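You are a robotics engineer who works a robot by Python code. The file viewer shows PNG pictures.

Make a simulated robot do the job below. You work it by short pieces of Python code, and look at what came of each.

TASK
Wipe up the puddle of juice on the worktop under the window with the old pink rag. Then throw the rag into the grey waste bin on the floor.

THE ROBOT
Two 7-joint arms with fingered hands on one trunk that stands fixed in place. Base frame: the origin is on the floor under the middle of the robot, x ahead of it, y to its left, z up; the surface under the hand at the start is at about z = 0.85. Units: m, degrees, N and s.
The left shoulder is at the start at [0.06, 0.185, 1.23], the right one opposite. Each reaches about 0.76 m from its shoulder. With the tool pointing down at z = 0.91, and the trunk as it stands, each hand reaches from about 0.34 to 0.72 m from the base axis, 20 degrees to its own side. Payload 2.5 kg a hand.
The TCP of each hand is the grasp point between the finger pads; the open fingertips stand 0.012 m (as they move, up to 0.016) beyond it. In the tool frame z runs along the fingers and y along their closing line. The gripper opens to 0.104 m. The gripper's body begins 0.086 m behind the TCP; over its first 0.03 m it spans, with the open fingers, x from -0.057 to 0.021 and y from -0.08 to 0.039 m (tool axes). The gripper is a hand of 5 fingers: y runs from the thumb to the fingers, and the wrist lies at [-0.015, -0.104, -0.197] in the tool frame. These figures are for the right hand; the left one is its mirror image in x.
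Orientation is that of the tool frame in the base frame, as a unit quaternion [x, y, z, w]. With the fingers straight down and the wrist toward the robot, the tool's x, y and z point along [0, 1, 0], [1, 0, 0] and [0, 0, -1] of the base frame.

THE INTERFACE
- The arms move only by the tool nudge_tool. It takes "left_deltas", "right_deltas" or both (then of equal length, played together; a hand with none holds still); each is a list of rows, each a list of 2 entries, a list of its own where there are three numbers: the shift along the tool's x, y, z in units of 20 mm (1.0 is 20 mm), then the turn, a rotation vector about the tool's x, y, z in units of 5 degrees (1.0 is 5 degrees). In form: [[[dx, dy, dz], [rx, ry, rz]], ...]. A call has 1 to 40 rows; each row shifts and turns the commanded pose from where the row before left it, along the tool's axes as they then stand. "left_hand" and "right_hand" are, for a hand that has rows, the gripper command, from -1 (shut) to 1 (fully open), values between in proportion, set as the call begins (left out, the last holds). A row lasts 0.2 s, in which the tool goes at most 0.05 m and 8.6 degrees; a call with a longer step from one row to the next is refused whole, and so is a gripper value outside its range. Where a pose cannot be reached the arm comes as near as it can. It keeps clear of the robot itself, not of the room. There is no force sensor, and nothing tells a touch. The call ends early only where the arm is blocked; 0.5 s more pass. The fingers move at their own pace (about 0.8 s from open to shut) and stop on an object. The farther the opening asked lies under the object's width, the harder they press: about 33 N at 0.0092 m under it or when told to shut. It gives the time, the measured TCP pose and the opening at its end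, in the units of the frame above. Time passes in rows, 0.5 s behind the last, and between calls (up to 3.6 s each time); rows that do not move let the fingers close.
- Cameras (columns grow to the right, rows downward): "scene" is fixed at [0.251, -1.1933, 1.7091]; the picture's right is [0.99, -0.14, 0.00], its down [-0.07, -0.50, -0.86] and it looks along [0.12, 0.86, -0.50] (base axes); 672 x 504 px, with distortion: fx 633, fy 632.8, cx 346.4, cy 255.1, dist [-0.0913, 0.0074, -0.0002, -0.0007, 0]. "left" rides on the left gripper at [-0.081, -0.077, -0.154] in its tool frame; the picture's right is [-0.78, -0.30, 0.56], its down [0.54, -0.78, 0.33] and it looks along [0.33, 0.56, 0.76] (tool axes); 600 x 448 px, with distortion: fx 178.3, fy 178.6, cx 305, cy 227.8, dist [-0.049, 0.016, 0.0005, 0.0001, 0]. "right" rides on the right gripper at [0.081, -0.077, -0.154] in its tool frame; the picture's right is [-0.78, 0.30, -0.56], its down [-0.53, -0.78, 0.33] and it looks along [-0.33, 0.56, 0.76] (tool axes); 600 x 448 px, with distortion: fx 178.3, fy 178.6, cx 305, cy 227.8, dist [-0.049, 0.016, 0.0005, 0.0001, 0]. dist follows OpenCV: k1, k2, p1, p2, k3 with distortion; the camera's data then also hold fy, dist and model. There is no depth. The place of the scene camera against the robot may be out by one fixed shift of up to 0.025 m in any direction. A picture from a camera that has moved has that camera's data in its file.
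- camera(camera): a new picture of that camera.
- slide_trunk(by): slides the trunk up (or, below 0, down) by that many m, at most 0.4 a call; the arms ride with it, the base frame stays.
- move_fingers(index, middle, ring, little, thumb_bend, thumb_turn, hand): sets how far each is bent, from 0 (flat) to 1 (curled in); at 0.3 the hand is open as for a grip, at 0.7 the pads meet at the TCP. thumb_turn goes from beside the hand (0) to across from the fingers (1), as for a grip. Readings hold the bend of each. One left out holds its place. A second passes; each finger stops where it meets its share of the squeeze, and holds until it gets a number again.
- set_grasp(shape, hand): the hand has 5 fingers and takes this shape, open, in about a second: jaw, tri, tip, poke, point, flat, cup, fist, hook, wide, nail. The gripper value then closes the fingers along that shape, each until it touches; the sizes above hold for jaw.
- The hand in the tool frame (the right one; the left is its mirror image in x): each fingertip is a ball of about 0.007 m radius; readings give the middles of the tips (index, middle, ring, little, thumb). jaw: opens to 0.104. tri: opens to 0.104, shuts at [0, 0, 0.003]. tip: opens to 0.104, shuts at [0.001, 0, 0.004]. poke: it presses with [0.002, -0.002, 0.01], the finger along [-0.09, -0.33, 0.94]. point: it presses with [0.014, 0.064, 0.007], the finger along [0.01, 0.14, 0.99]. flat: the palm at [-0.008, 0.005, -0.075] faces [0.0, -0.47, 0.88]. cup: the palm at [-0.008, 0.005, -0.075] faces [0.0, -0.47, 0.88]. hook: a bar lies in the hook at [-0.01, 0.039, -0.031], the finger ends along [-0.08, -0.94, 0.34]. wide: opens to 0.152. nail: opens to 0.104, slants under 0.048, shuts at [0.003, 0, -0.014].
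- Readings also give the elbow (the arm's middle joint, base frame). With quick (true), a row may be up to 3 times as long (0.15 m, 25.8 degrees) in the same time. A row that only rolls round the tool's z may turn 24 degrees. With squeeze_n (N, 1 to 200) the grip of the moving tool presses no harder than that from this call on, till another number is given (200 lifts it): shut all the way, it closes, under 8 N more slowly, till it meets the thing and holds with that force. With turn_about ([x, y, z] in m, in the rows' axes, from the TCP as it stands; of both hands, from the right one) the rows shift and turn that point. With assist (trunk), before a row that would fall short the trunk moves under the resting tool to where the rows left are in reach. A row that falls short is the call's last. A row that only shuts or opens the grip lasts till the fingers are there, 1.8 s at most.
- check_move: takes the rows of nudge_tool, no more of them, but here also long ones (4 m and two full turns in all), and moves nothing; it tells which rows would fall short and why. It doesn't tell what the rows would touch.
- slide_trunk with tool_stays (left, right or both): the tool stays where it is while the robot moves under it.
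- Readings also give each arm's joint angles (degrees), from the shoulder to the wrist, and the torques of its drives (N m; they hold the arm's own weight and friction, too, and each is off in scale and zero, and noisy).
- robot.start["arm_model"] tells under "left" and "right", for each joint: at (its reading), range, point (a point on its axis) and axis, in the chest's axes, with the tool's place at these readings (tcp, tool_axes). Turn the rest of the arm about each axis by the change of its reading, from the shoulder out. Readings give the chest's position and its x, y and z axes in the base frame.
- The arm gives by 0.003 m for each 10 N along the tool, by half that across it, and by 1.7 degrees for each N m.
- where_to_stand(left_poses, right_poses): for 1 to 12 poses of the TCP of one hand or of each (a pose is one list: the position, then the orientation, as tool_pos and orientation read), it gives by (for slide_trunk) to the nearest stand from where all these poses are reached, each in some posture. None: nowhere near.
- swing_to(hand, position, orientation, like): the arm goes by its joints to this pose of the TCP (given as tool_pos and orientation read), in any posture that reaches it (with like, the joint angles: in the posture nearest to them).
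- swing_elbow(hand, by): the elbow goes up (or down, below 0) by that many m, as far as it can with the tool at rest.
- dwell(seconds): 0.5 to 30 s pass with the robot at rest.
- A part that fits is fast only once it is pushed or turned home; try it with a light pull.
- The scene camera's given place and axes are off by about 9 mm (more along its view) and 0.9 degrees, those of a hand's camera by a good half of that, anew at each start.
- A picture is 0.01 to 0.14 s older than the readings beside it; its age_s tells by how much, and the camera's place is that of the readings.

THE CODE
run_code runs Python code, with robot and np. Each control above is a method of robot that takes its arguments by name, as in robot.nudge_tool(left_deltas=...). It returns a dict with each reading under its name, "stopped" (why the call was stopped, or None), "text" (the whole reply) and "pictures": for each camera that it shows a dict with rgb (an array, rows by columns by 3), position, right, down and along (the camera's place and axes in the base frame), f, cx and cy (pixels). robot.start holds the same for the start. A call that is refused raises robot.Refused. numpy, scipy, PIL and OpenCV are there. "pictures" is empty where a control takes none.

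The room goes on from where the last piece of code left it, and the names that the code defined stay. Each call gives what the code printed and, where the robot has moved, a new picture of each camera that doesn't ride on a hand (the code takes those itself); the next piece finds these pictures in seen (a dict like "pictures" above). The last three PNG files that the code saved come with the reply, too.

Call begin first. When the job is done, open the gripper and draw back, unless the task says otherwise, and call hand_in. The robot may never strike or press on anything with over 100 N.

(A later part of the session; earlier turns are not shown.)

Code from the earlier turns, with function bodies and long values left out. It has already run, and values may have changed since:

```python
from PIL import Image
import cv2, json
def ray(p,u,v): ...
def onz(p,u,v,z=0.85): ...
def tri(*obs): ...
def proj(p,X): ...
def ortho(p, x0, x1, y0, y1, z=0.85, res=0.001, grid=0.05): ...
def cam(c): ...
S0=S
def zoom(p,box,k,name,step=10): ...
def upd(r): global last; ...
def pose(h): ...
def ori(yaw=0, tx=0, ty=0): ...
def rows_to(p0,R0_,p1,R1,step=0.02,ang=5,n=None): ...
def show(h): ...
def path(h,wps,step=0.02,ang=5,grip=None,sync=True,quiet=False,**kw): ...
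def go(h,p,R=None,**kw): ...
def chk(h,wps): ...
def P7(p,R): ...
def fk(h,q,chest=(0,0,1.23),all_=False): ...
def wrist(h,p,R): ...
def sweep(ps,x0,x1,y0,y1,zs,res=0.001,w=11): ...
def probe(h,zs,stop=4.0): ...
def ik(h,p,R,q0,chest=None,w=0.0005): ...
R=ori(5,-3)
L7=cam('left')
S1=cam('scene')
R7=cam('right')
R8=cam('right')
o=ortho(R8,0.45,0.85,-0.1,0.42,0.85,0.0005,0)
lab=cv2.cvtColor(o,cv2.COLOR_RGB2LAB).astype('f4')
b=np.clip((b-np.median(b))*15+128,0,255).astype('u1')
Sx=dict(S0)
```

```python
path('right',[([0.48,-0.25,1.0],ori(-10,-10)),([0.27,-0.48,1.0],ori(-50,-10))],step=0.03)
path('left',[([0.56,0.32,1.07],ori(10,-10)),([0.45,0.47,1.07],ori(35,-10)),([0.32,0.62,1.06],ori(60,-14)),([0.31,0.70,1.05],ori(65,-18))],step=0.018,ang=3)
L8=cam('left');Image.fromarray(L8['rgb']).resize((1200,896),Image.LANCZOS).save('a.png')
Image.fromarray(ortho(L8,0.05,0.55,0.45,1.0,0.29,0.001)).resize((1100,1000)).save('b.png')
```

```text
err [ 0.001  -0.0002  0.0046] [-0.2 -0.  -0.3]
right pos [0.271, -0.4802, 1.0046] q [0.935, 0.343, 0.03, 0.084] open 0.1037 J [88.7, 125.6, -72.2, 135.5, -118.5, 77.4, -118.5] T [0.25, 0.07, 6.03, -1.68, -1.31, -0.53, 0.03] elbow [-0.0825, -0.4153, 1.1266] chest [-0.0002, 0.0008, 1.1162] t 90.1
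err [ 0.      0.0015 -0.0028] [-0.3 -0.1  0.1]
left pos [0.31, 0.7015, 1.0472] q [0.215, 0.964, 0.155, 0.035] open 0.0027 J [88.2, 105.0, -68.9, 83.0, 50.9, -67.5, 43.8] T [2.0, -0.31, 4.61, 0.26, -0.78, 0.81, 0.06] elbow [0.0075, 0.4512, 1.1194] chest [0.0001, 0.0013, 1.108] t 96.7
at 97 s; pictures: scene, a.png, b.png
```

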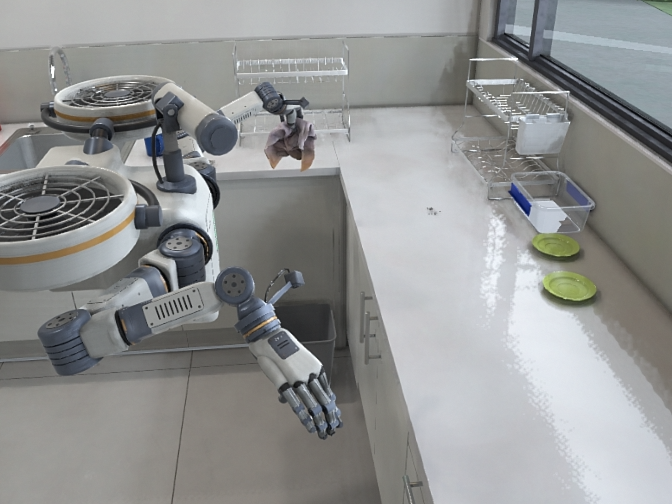

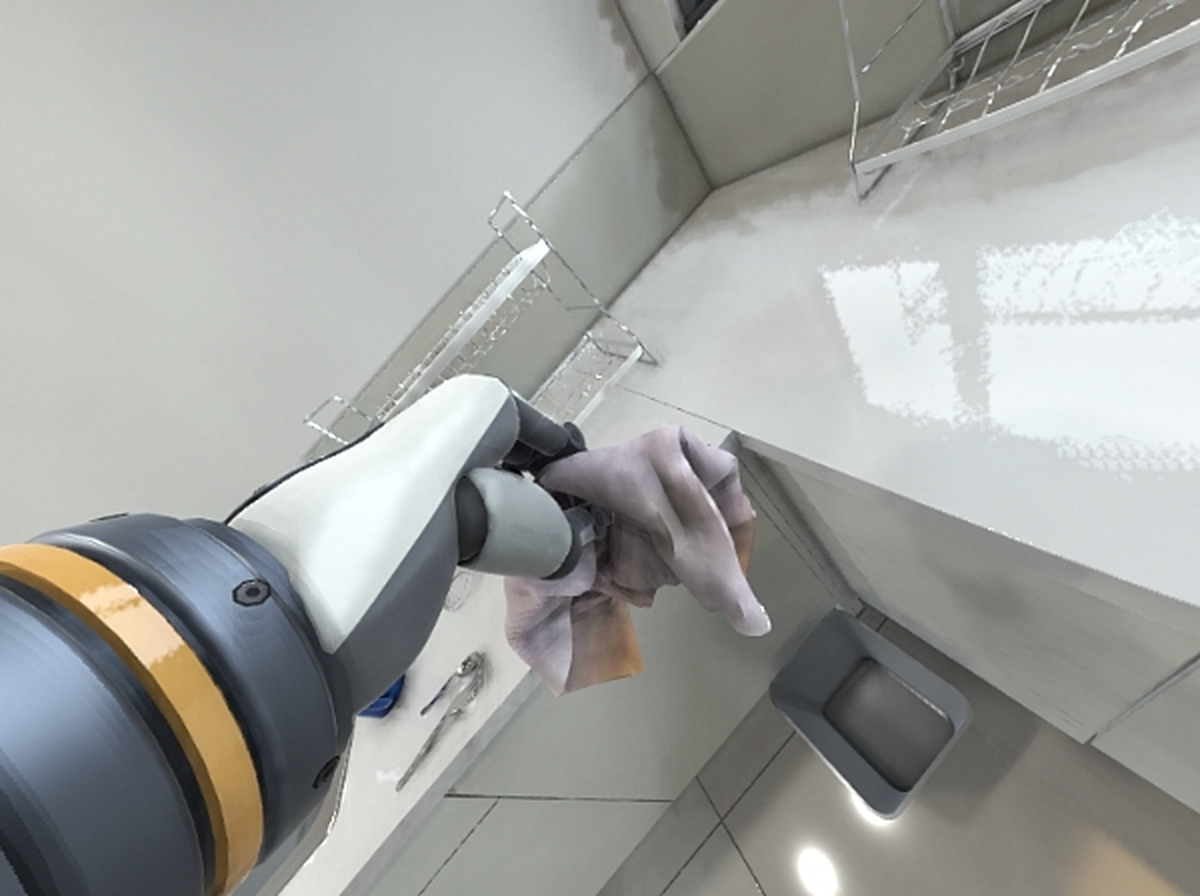

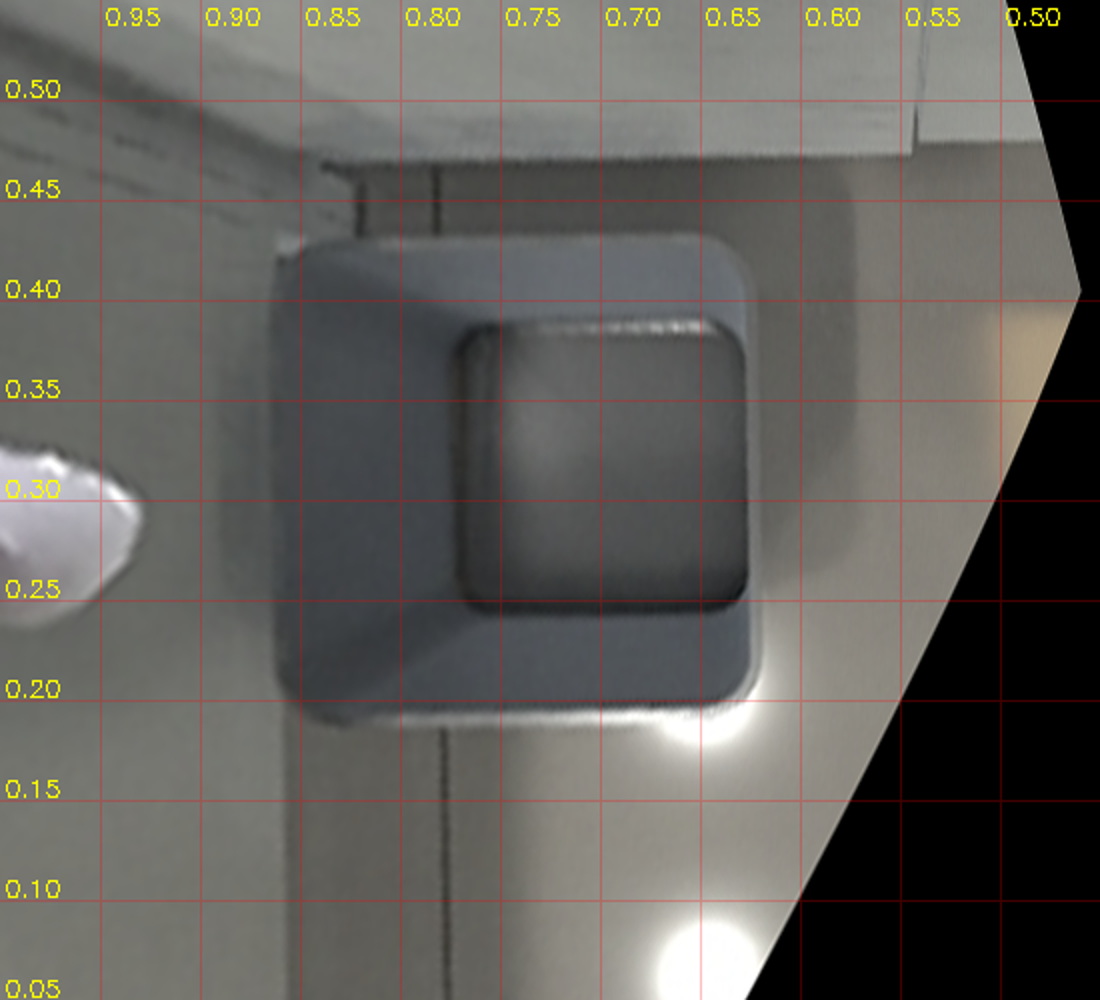

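```python
r=upd(robot.slide_trunk(by=-0.22));print(r['stopped']);show('left');show('right')
Image.fromarray(cam('scene')['rgb']).save('c.png')
if not r['stopped']:
    r=upd(robot.slide_trunk(by=-0.22));print(r['stopped']);show('left');show('right')
L9=cam('left');Image.fromarray(L9['rgb']).resize((1200,896),Image.LANCZOS).save('a.png')
Image.fromarray(ortho(L9,0.05,0.55,0.45,1.0,0.29,0.001)).resize((1100,1000)).save('b.png')
```

```text
None
left pos [0.3102, 0.7011, 0.828] q [0.215, 0.964, 0.156, 0.034] open 0.0027 J [91.6, 104.7, -71.3, 83.2, 50.0, -68.1, 43.4] T [2.27, 0.06, 4.62, 0.79, -0.72, 0.81, 0.07] elbow [0.0095, 0.4523, 0.8945] chest [0.0005, -0.0004, 0.8897] t 102.4
right pos [0.2722, -0.481, 0.7849] q [0.935, 0.343, 0.029, 0.084] open 0.1037 J [88.5, 124.9, -70.2, 134.8, -117.2, 78.7, -119.2] T [0.41, 0.08, 6.03, -1.48, -1.36, -0.63, 0.09] elbow [-0.0798, -0.416, 0.9003] chest [0.0005, -0.0004, 0.8897] t 102.4
None
left pos [0.311, 0.7014, 0.6083] q [0.215, 0.964, 0.156, 0.034] open 0.0027 J [90.8, 104.7, -70.6, 83.1, 50.2, -68.1, 43.4] T [2.82, 0.28, 4.66, 0.72, -0.72, 0.81, 0.06] elbow [0.0076, 0.4492, 0.6741] chest [0.0006, 0.0005, 0.6674] t 106.7
right pos [0.2732, -0.4809, 0.5653] q [0.935, 0.344, 0.029, 0.083] open 0.1037 J [88.2, 125.0, -69.7, 134.8, -116.9, 78.7, -119.3] T [0.23, 0.04, 6.03, -1.51, -1.35, -0.6, 0.07] elbow [-0.078, -0.4154, 0.6792] chest [0.0006, 0.0005, 0.6674] t 106.7
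at 107 s; pictures: scene, c.png, a.png, b.png
```

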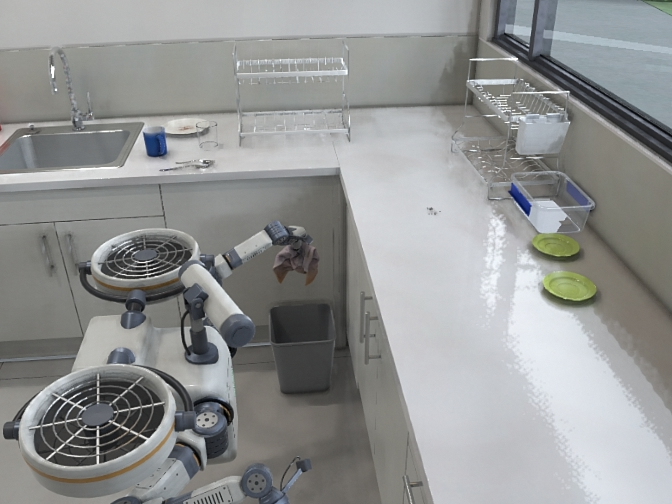

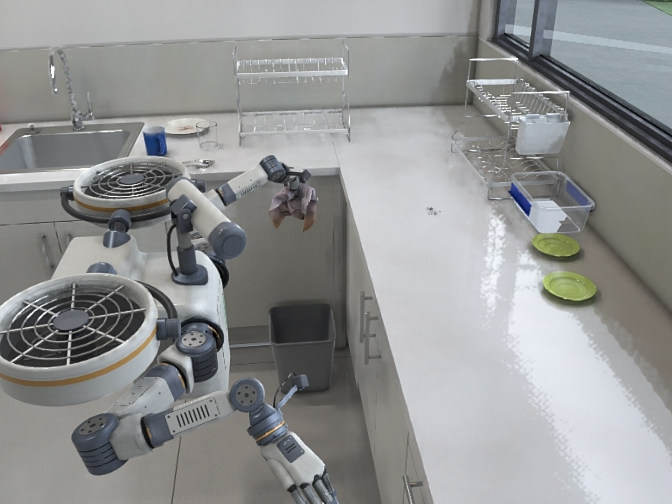

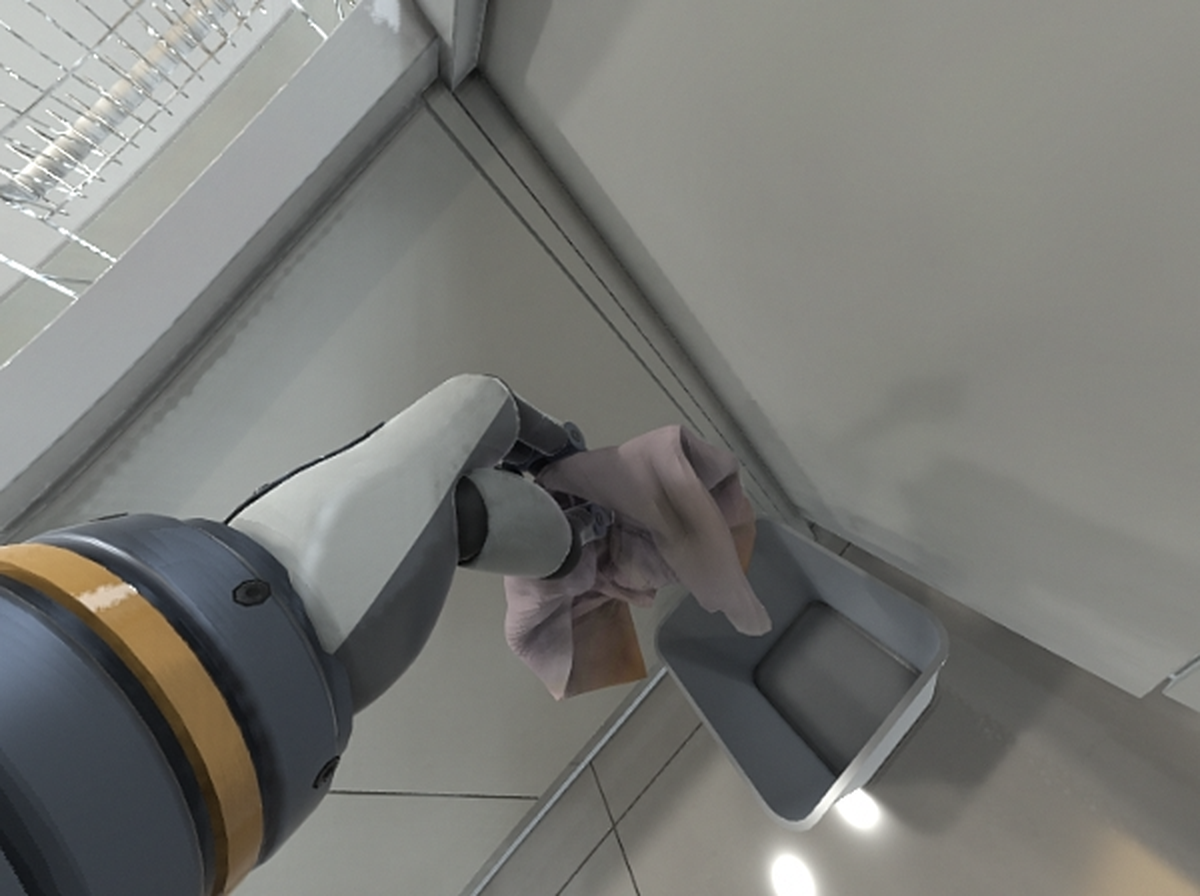

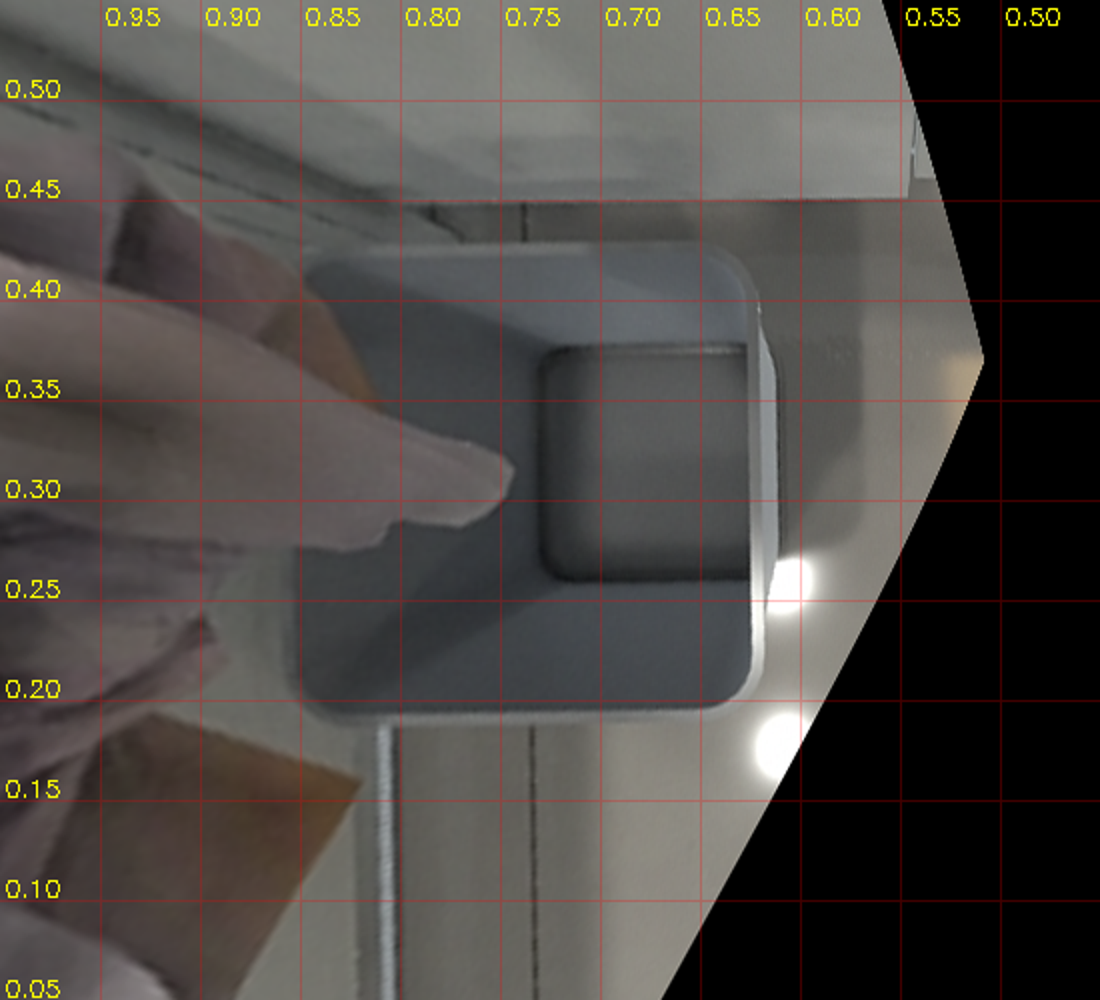

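```python
chk('left',[([0.315,0.732,0.50],ori(65,-14)),([0.315,0.735,0.35],ori(65,-14))])
go('left',[0.315,0.732,0.47],ori(65,-14),step=0.015)
zoom(cam('scene'),(230,230,380,410),5,'b.png',20)
go('left',[0.315,0.735,0.36],ori(65,-14),step=0.012)
L10=cam('left');Image.fromarray(L10['rgb']).resize((1200,896),Image.LANCZOS).save('a.png')
zoom(cam('scene'),(230,230,380,410),5,'c.png',20)
```

```text
every row is in reach
left fingertips at the last pose, as now bent (base frame): [[0.327, 0.741, 0.348], [0.309, 0.753, 0.348], [0.294, 0.75, 0.349], [0.278, 0.755, 0.362], [0.314, 0.737, 0.351]]
err [ 0.0004 -0.0006 -0.0012] [-0.  -0.2 -0. ]
left pos [0.3154, 0.7314, 0.4688] q [0.215, 0.969, 0.119, 0.028] open 0.0027 J [81.6, 101.1, -91.5, 70.6, 55.1, -42.9, 54.4] T [2.5, 1.64, 4.93, -1.07, -0.49, 0.46, -0.01] elbow [0.0294, 0.4544, 0.6713] chest [0.0006, 0.0005, 0.6675] t 109.9
err [ 0.0007 -0.003   0.    ] [-0.  -0.2 -0. ]
left pos [0.3157, 0.732, 0.36] q [0.215, 0.969, 0.119, 0.028] open 0.0027 J [70.2, 91.1, -108.4, 60.1, 46.3, -23.2, 81.9] T [3.73, 4.65, 3.49, -2.19, -0.47, 0.12, 0.03] elbow [0.071, 0.4526, 0.657] chest [0.0006, 0.0005, 0.6675] t 112.7
at 113 s; pictures: scene, b.png, a.png, c.png
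```

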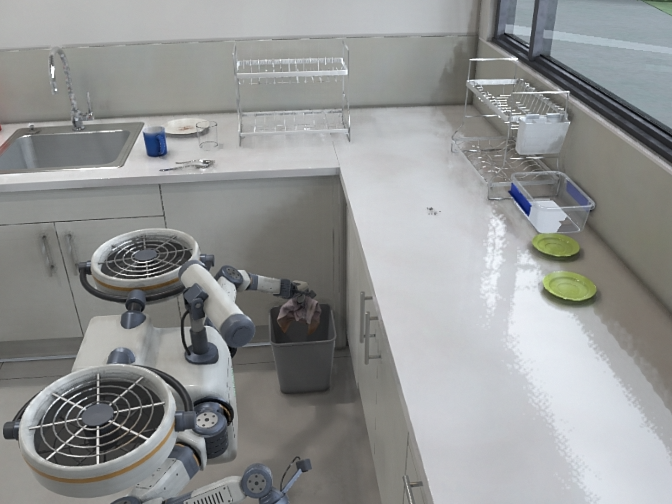

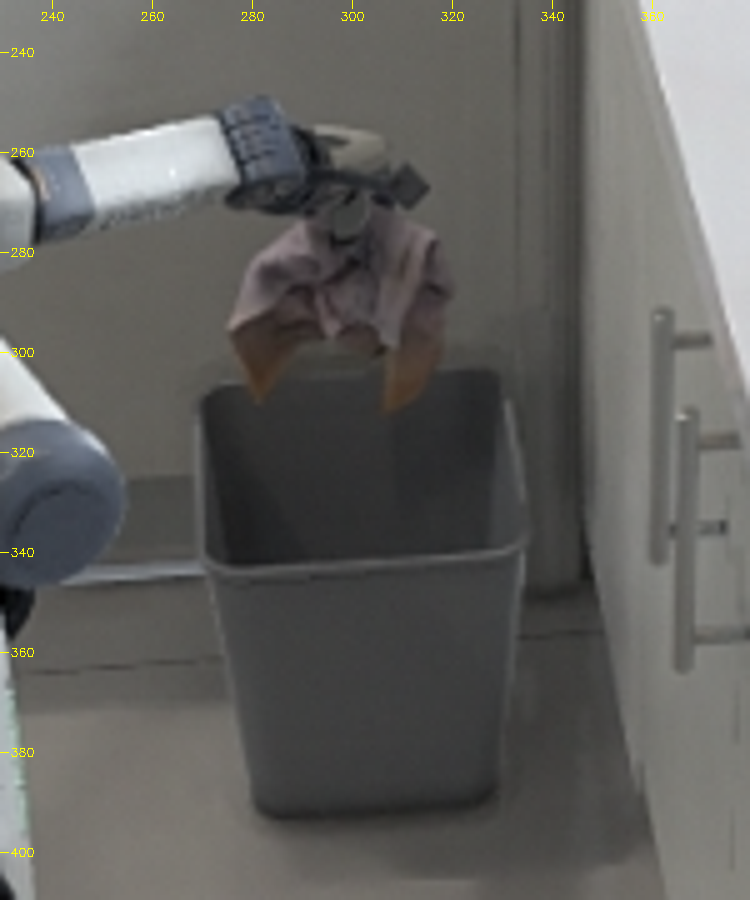

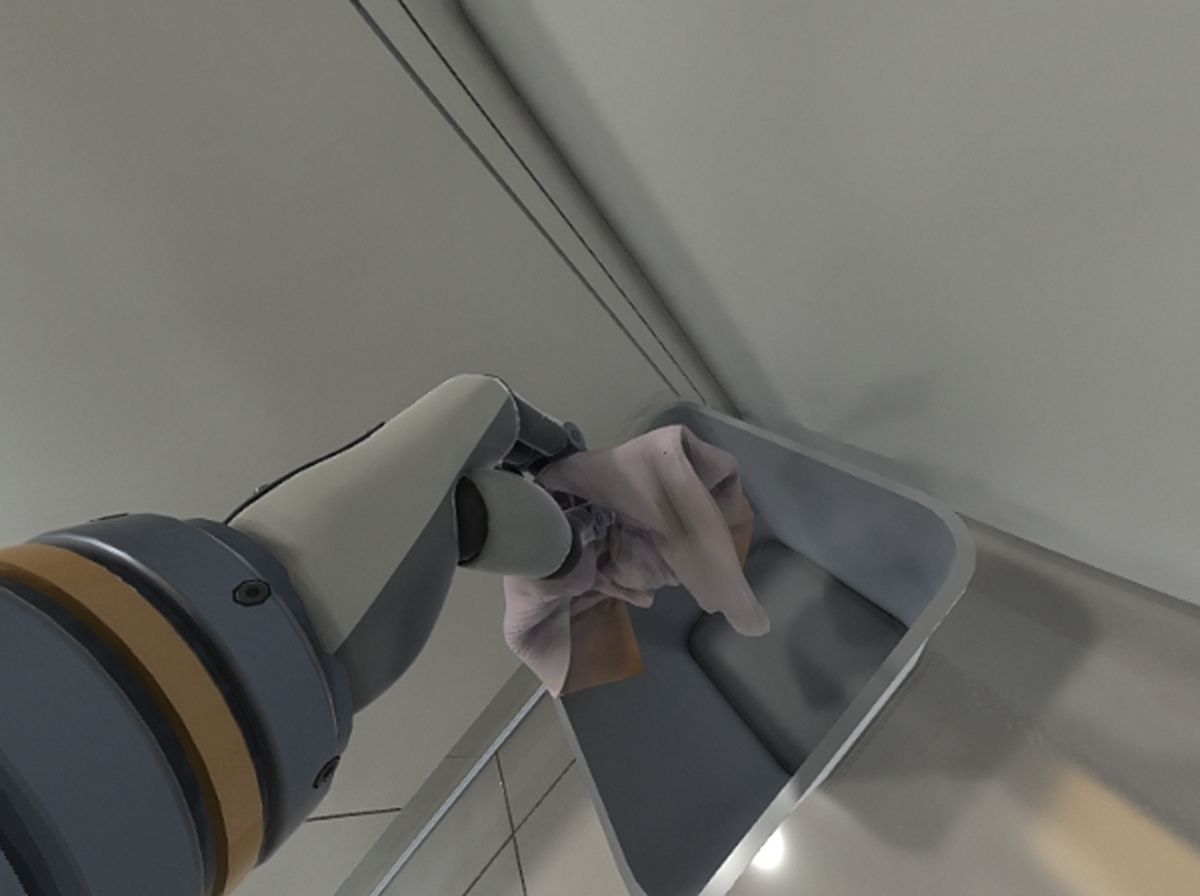

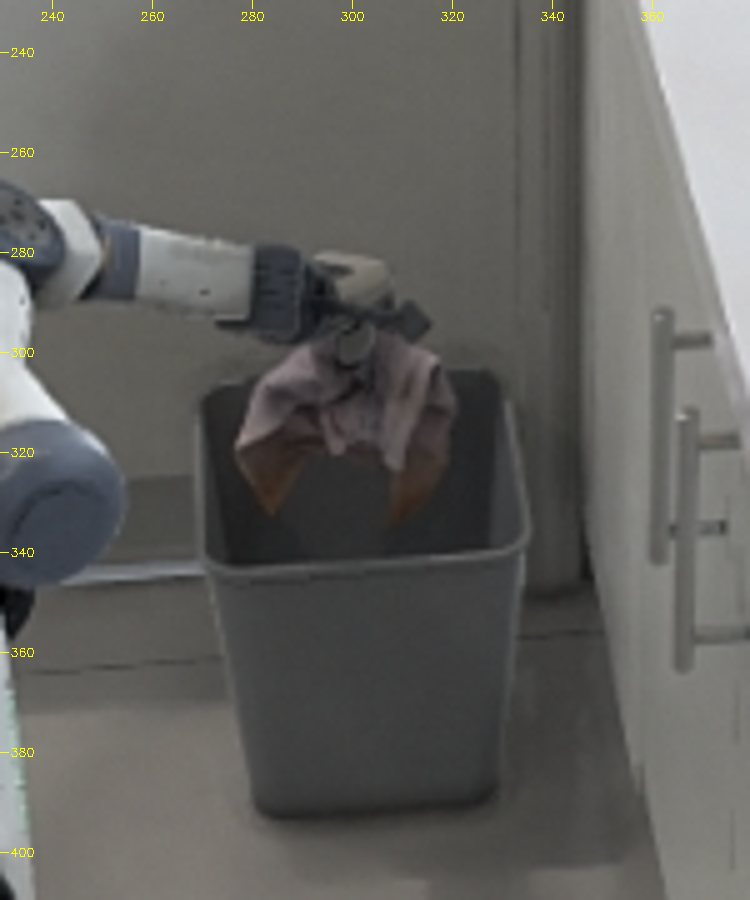

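```python
go('left',[0.319,0.735,0.31],ori(65,-14),step=0.01)
r=upd(robot.nudge_tool(left_deltas=[[[0,0,0],[0,0,0]]]*6,left_hand=1));show('left')
upd(robot.dwell(seconds=1))
L11=cam('left');Image.fromarray(L11['rgb']).resize((1200,896),Image.LANCZOS).save('a.png')
zoom(cam('scene'),(230,230,380,410),5,'c.png',20)
```

```text
err [-0.0008  0.001  -0.0001] [ 0.1  0.3 -0.3]
left pos [0.3182, 0.736, 0.3099] q [0.212, 0.97, 0.119, 0.024] open 0.0027 J [60.1, 80.7, -112.9, 48.1, 40.9, -15.4, 99.0] T [4.19, 6.34, 2.51, -3.52, -0.34, -0.05, 0.05] elbow [0.1102, 0.4481, 0.6361] chest [0.0009, 0.0005, 0.671] t 115.9
left pos [0.3182, 0.736, 0.3101] q [0.212, 0.97, 0.119, 0.024] open 0.0981 J [60.2, 80.7, -112.8, 48.1, 40.9, -15.5, 99.0] T [4.52, 6.45, 2.25, -3.13, -0.25, -0.15, 0.01] elbow [0.1102, 0.4481, 0.6361] chest [0.0009, 0.0005, 0.671] t 122.1
at 123 s; pictures: scene, a.png, c.png
```

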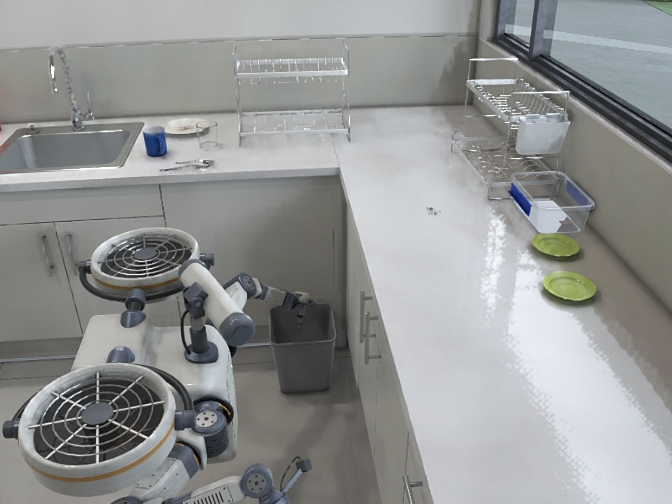

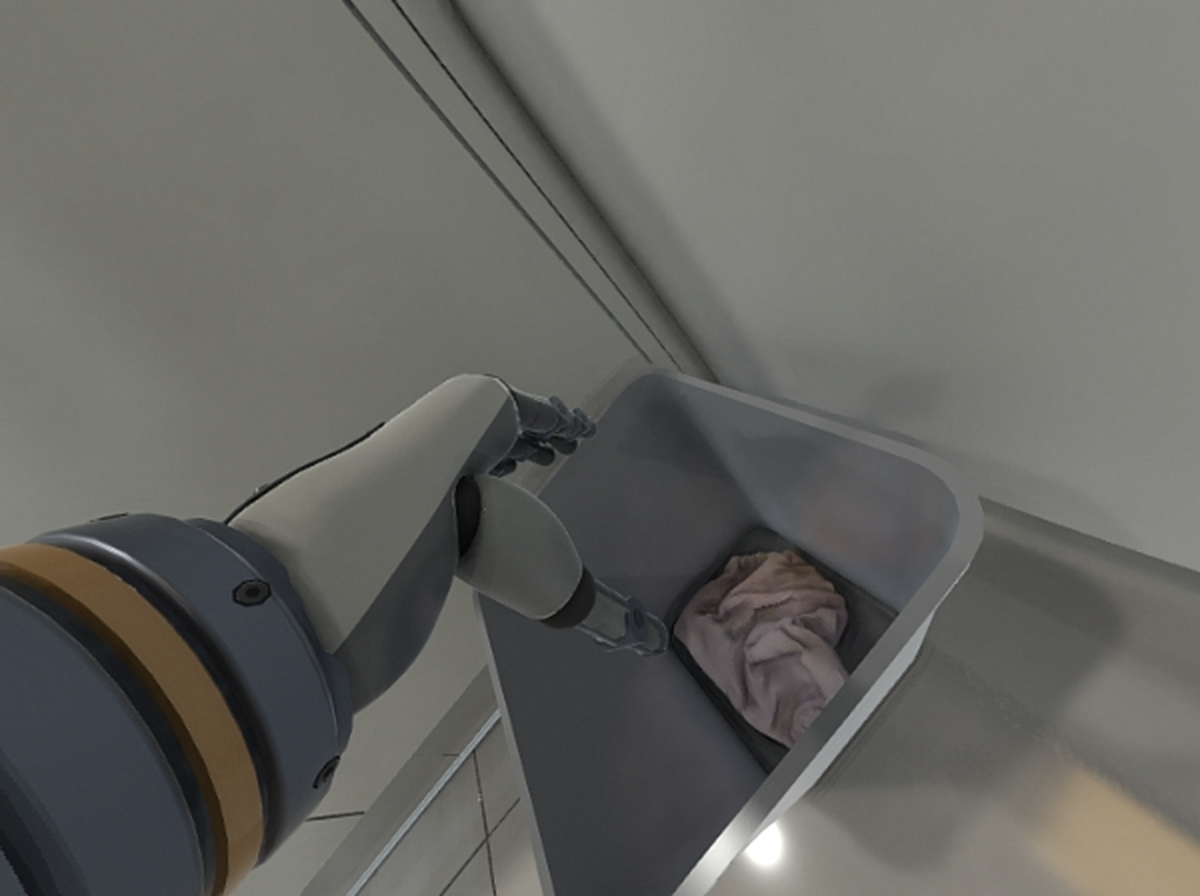

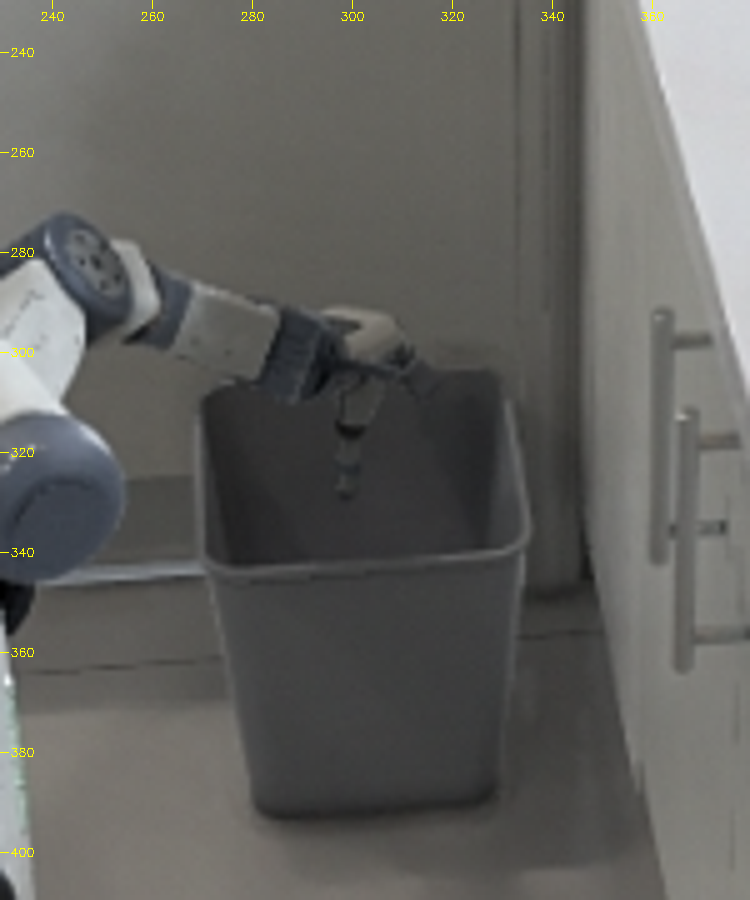

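```python
path('left',[([0.315,0.73,0.47],ori(65,-14)),([0.30,0.69,0.60],ori(65,-16))],step=0.02)
for d in (0.25,0.25):
    r=upd(robot.slide_trunk(by=d));print(r['stopped'])
show('left');show('right')
L12=cam('left');Image.fromarray(L12['rgb']).resize((1200,896),Image.LANCZOS).save('a.png')
path('left',[([0.40,0.52,1.11],ori(35,-12)),([0.52,0.33,1.10],ori(5,-10))],step=0.025)
L13=cam('left');Image.fromarray(L13['rgb']).resize((1200,896),Image.LANCZOS).save('b.png')
S2=cam('scene')
Image.fromarray(np.hstack([S0['rgb'][150:410,250:630],S2['rgb'][150:410,250:630]])).resize((1520,520),Image.LANCZOS).save('c.png')
```

```text
err [-0.0004  0.0026  0.0003] [-0.  -0.1 -0.2]
left pos [0.2996, 0.6926, 0.6003] q [0.213, 0.967, 0.136, 0.031] open 0.0981 J [88.6, 106.7, -69.3, 85.1, 52.9, -69.5, 43.8] T [2.28, -0.27, 4.73, 0.05, -0.59, 0.72, -0.03] elbow [-0.0001, 0.4511, 0.6793] chest [0.0002, 0.0008, 0.6678] t 126.7
None
None
left pos [0.3006, 0.692, 1.0981] q [0.214, 0.967, 0.136, 0.03] open 0.0981 J [92.9, 106.5, -72.8, 85.5, 51.7, -70.2, 43.5] T [2.66, -1.01, 5.01, 0.24, -0.7, 0.61, -0.04] elbow [0.0056, 0.45, 1.1719] chest [0.0001, 0.0004, 1.1691] t 133.3
right pos [0.2728, -0.4811, 1.063] q [0.935, 0.342, 0.029, 0.084] open 0.1037 J [88.7, 124.9, -70.5, 135.0, -117.4, 78.8, -119.1] T [1.1, -0.61, 6.68, -1.7, -1.1, -0.47, -0.02] elbow [-0.0783, -0.4172, 1.1775] chest [0.0001, 0.0004, 1.1691] t 133.3
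err [-0.003   0.0017  0.0036] [-0.1  0.2 -0. ]
left pos [0.517, 0.3317, 1.1036] q [0.673, 0.735, 0.066, 0.058] open 0.0981 J [90.2, 72.2, -68.5, 101.2, 68.2, -71.8, 34.1] T [8.32, 0.15, 4.92, 0.06, -0.54, 0.86, 0.05] elbow [0.1585, 0.4361, 1.1865] chest [-0.0008, 0.0007, 1.1761] t 137.2
at 137 s; pictures: scene, a.png, b.png, c.png
```

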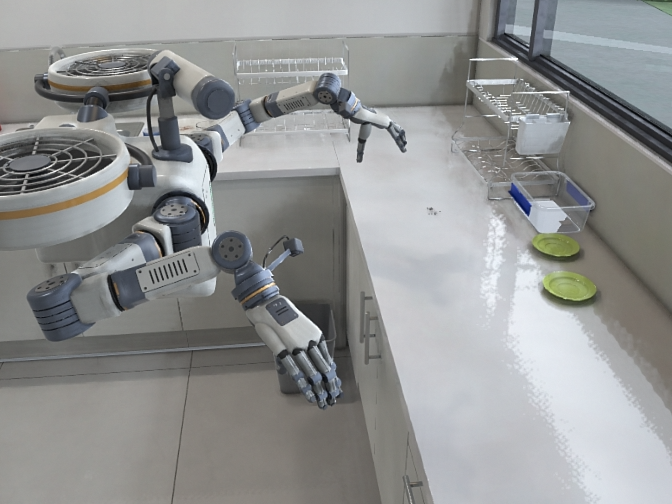

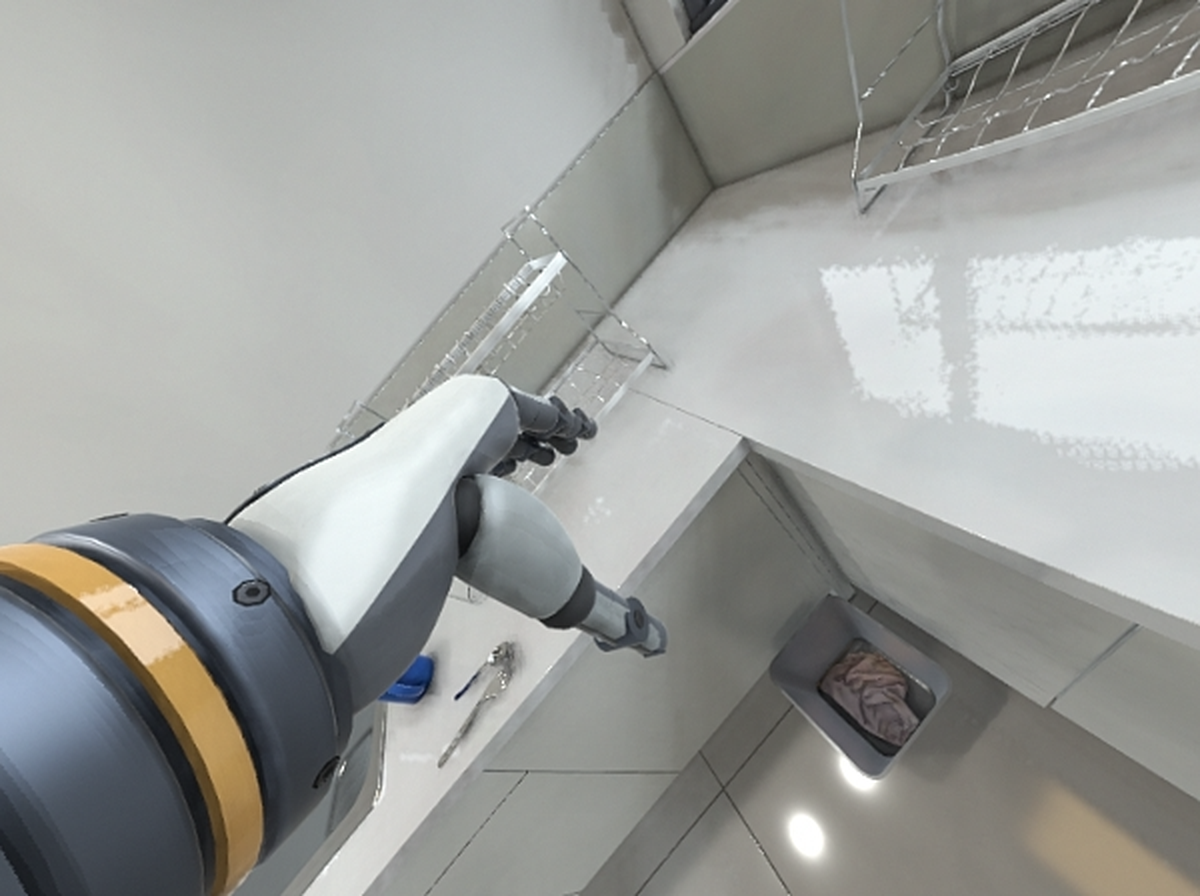

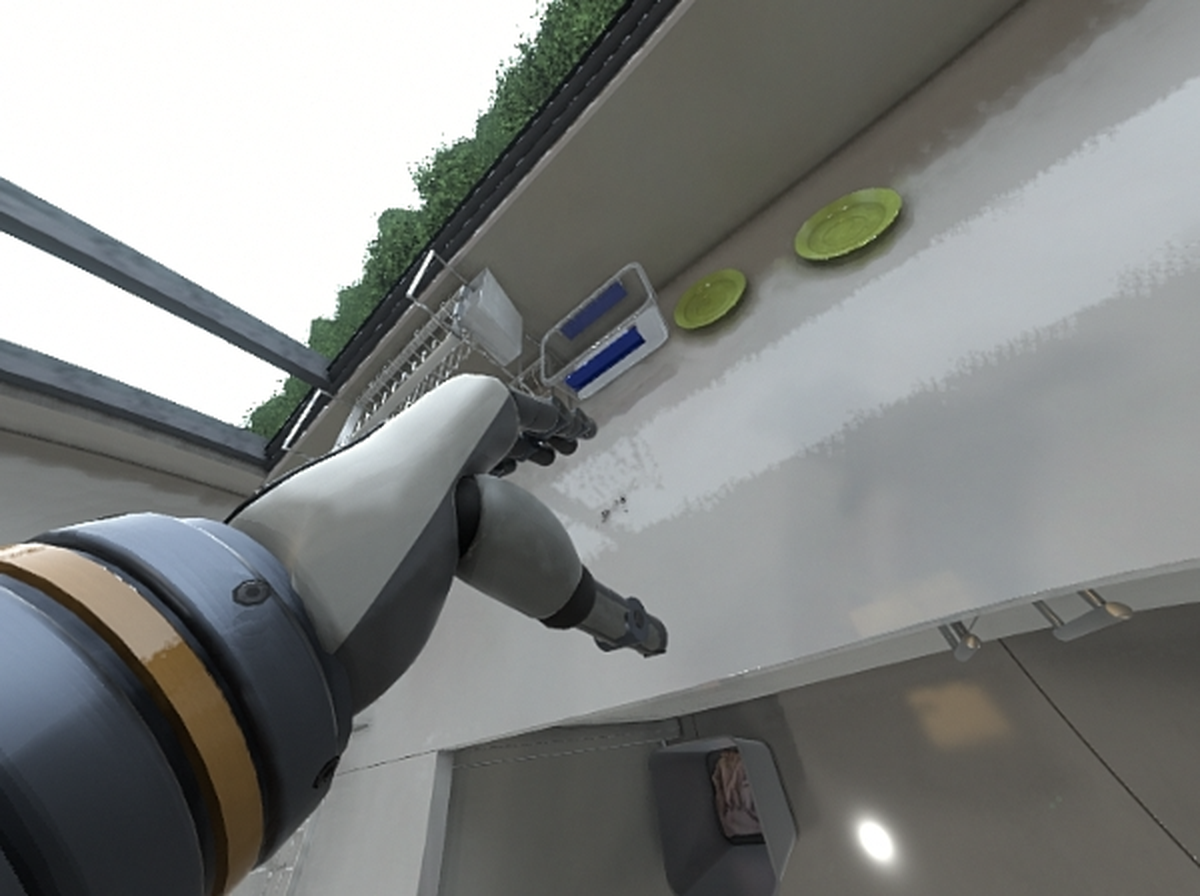

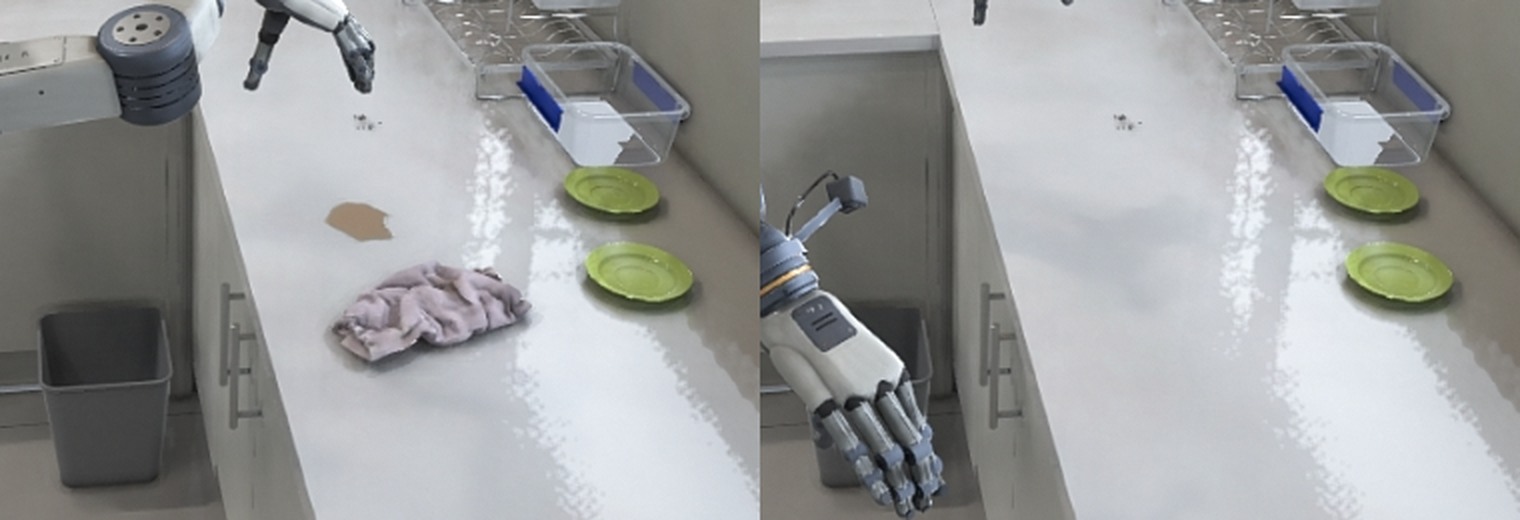

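Request:
hand_in()

```text
Handed in.
```

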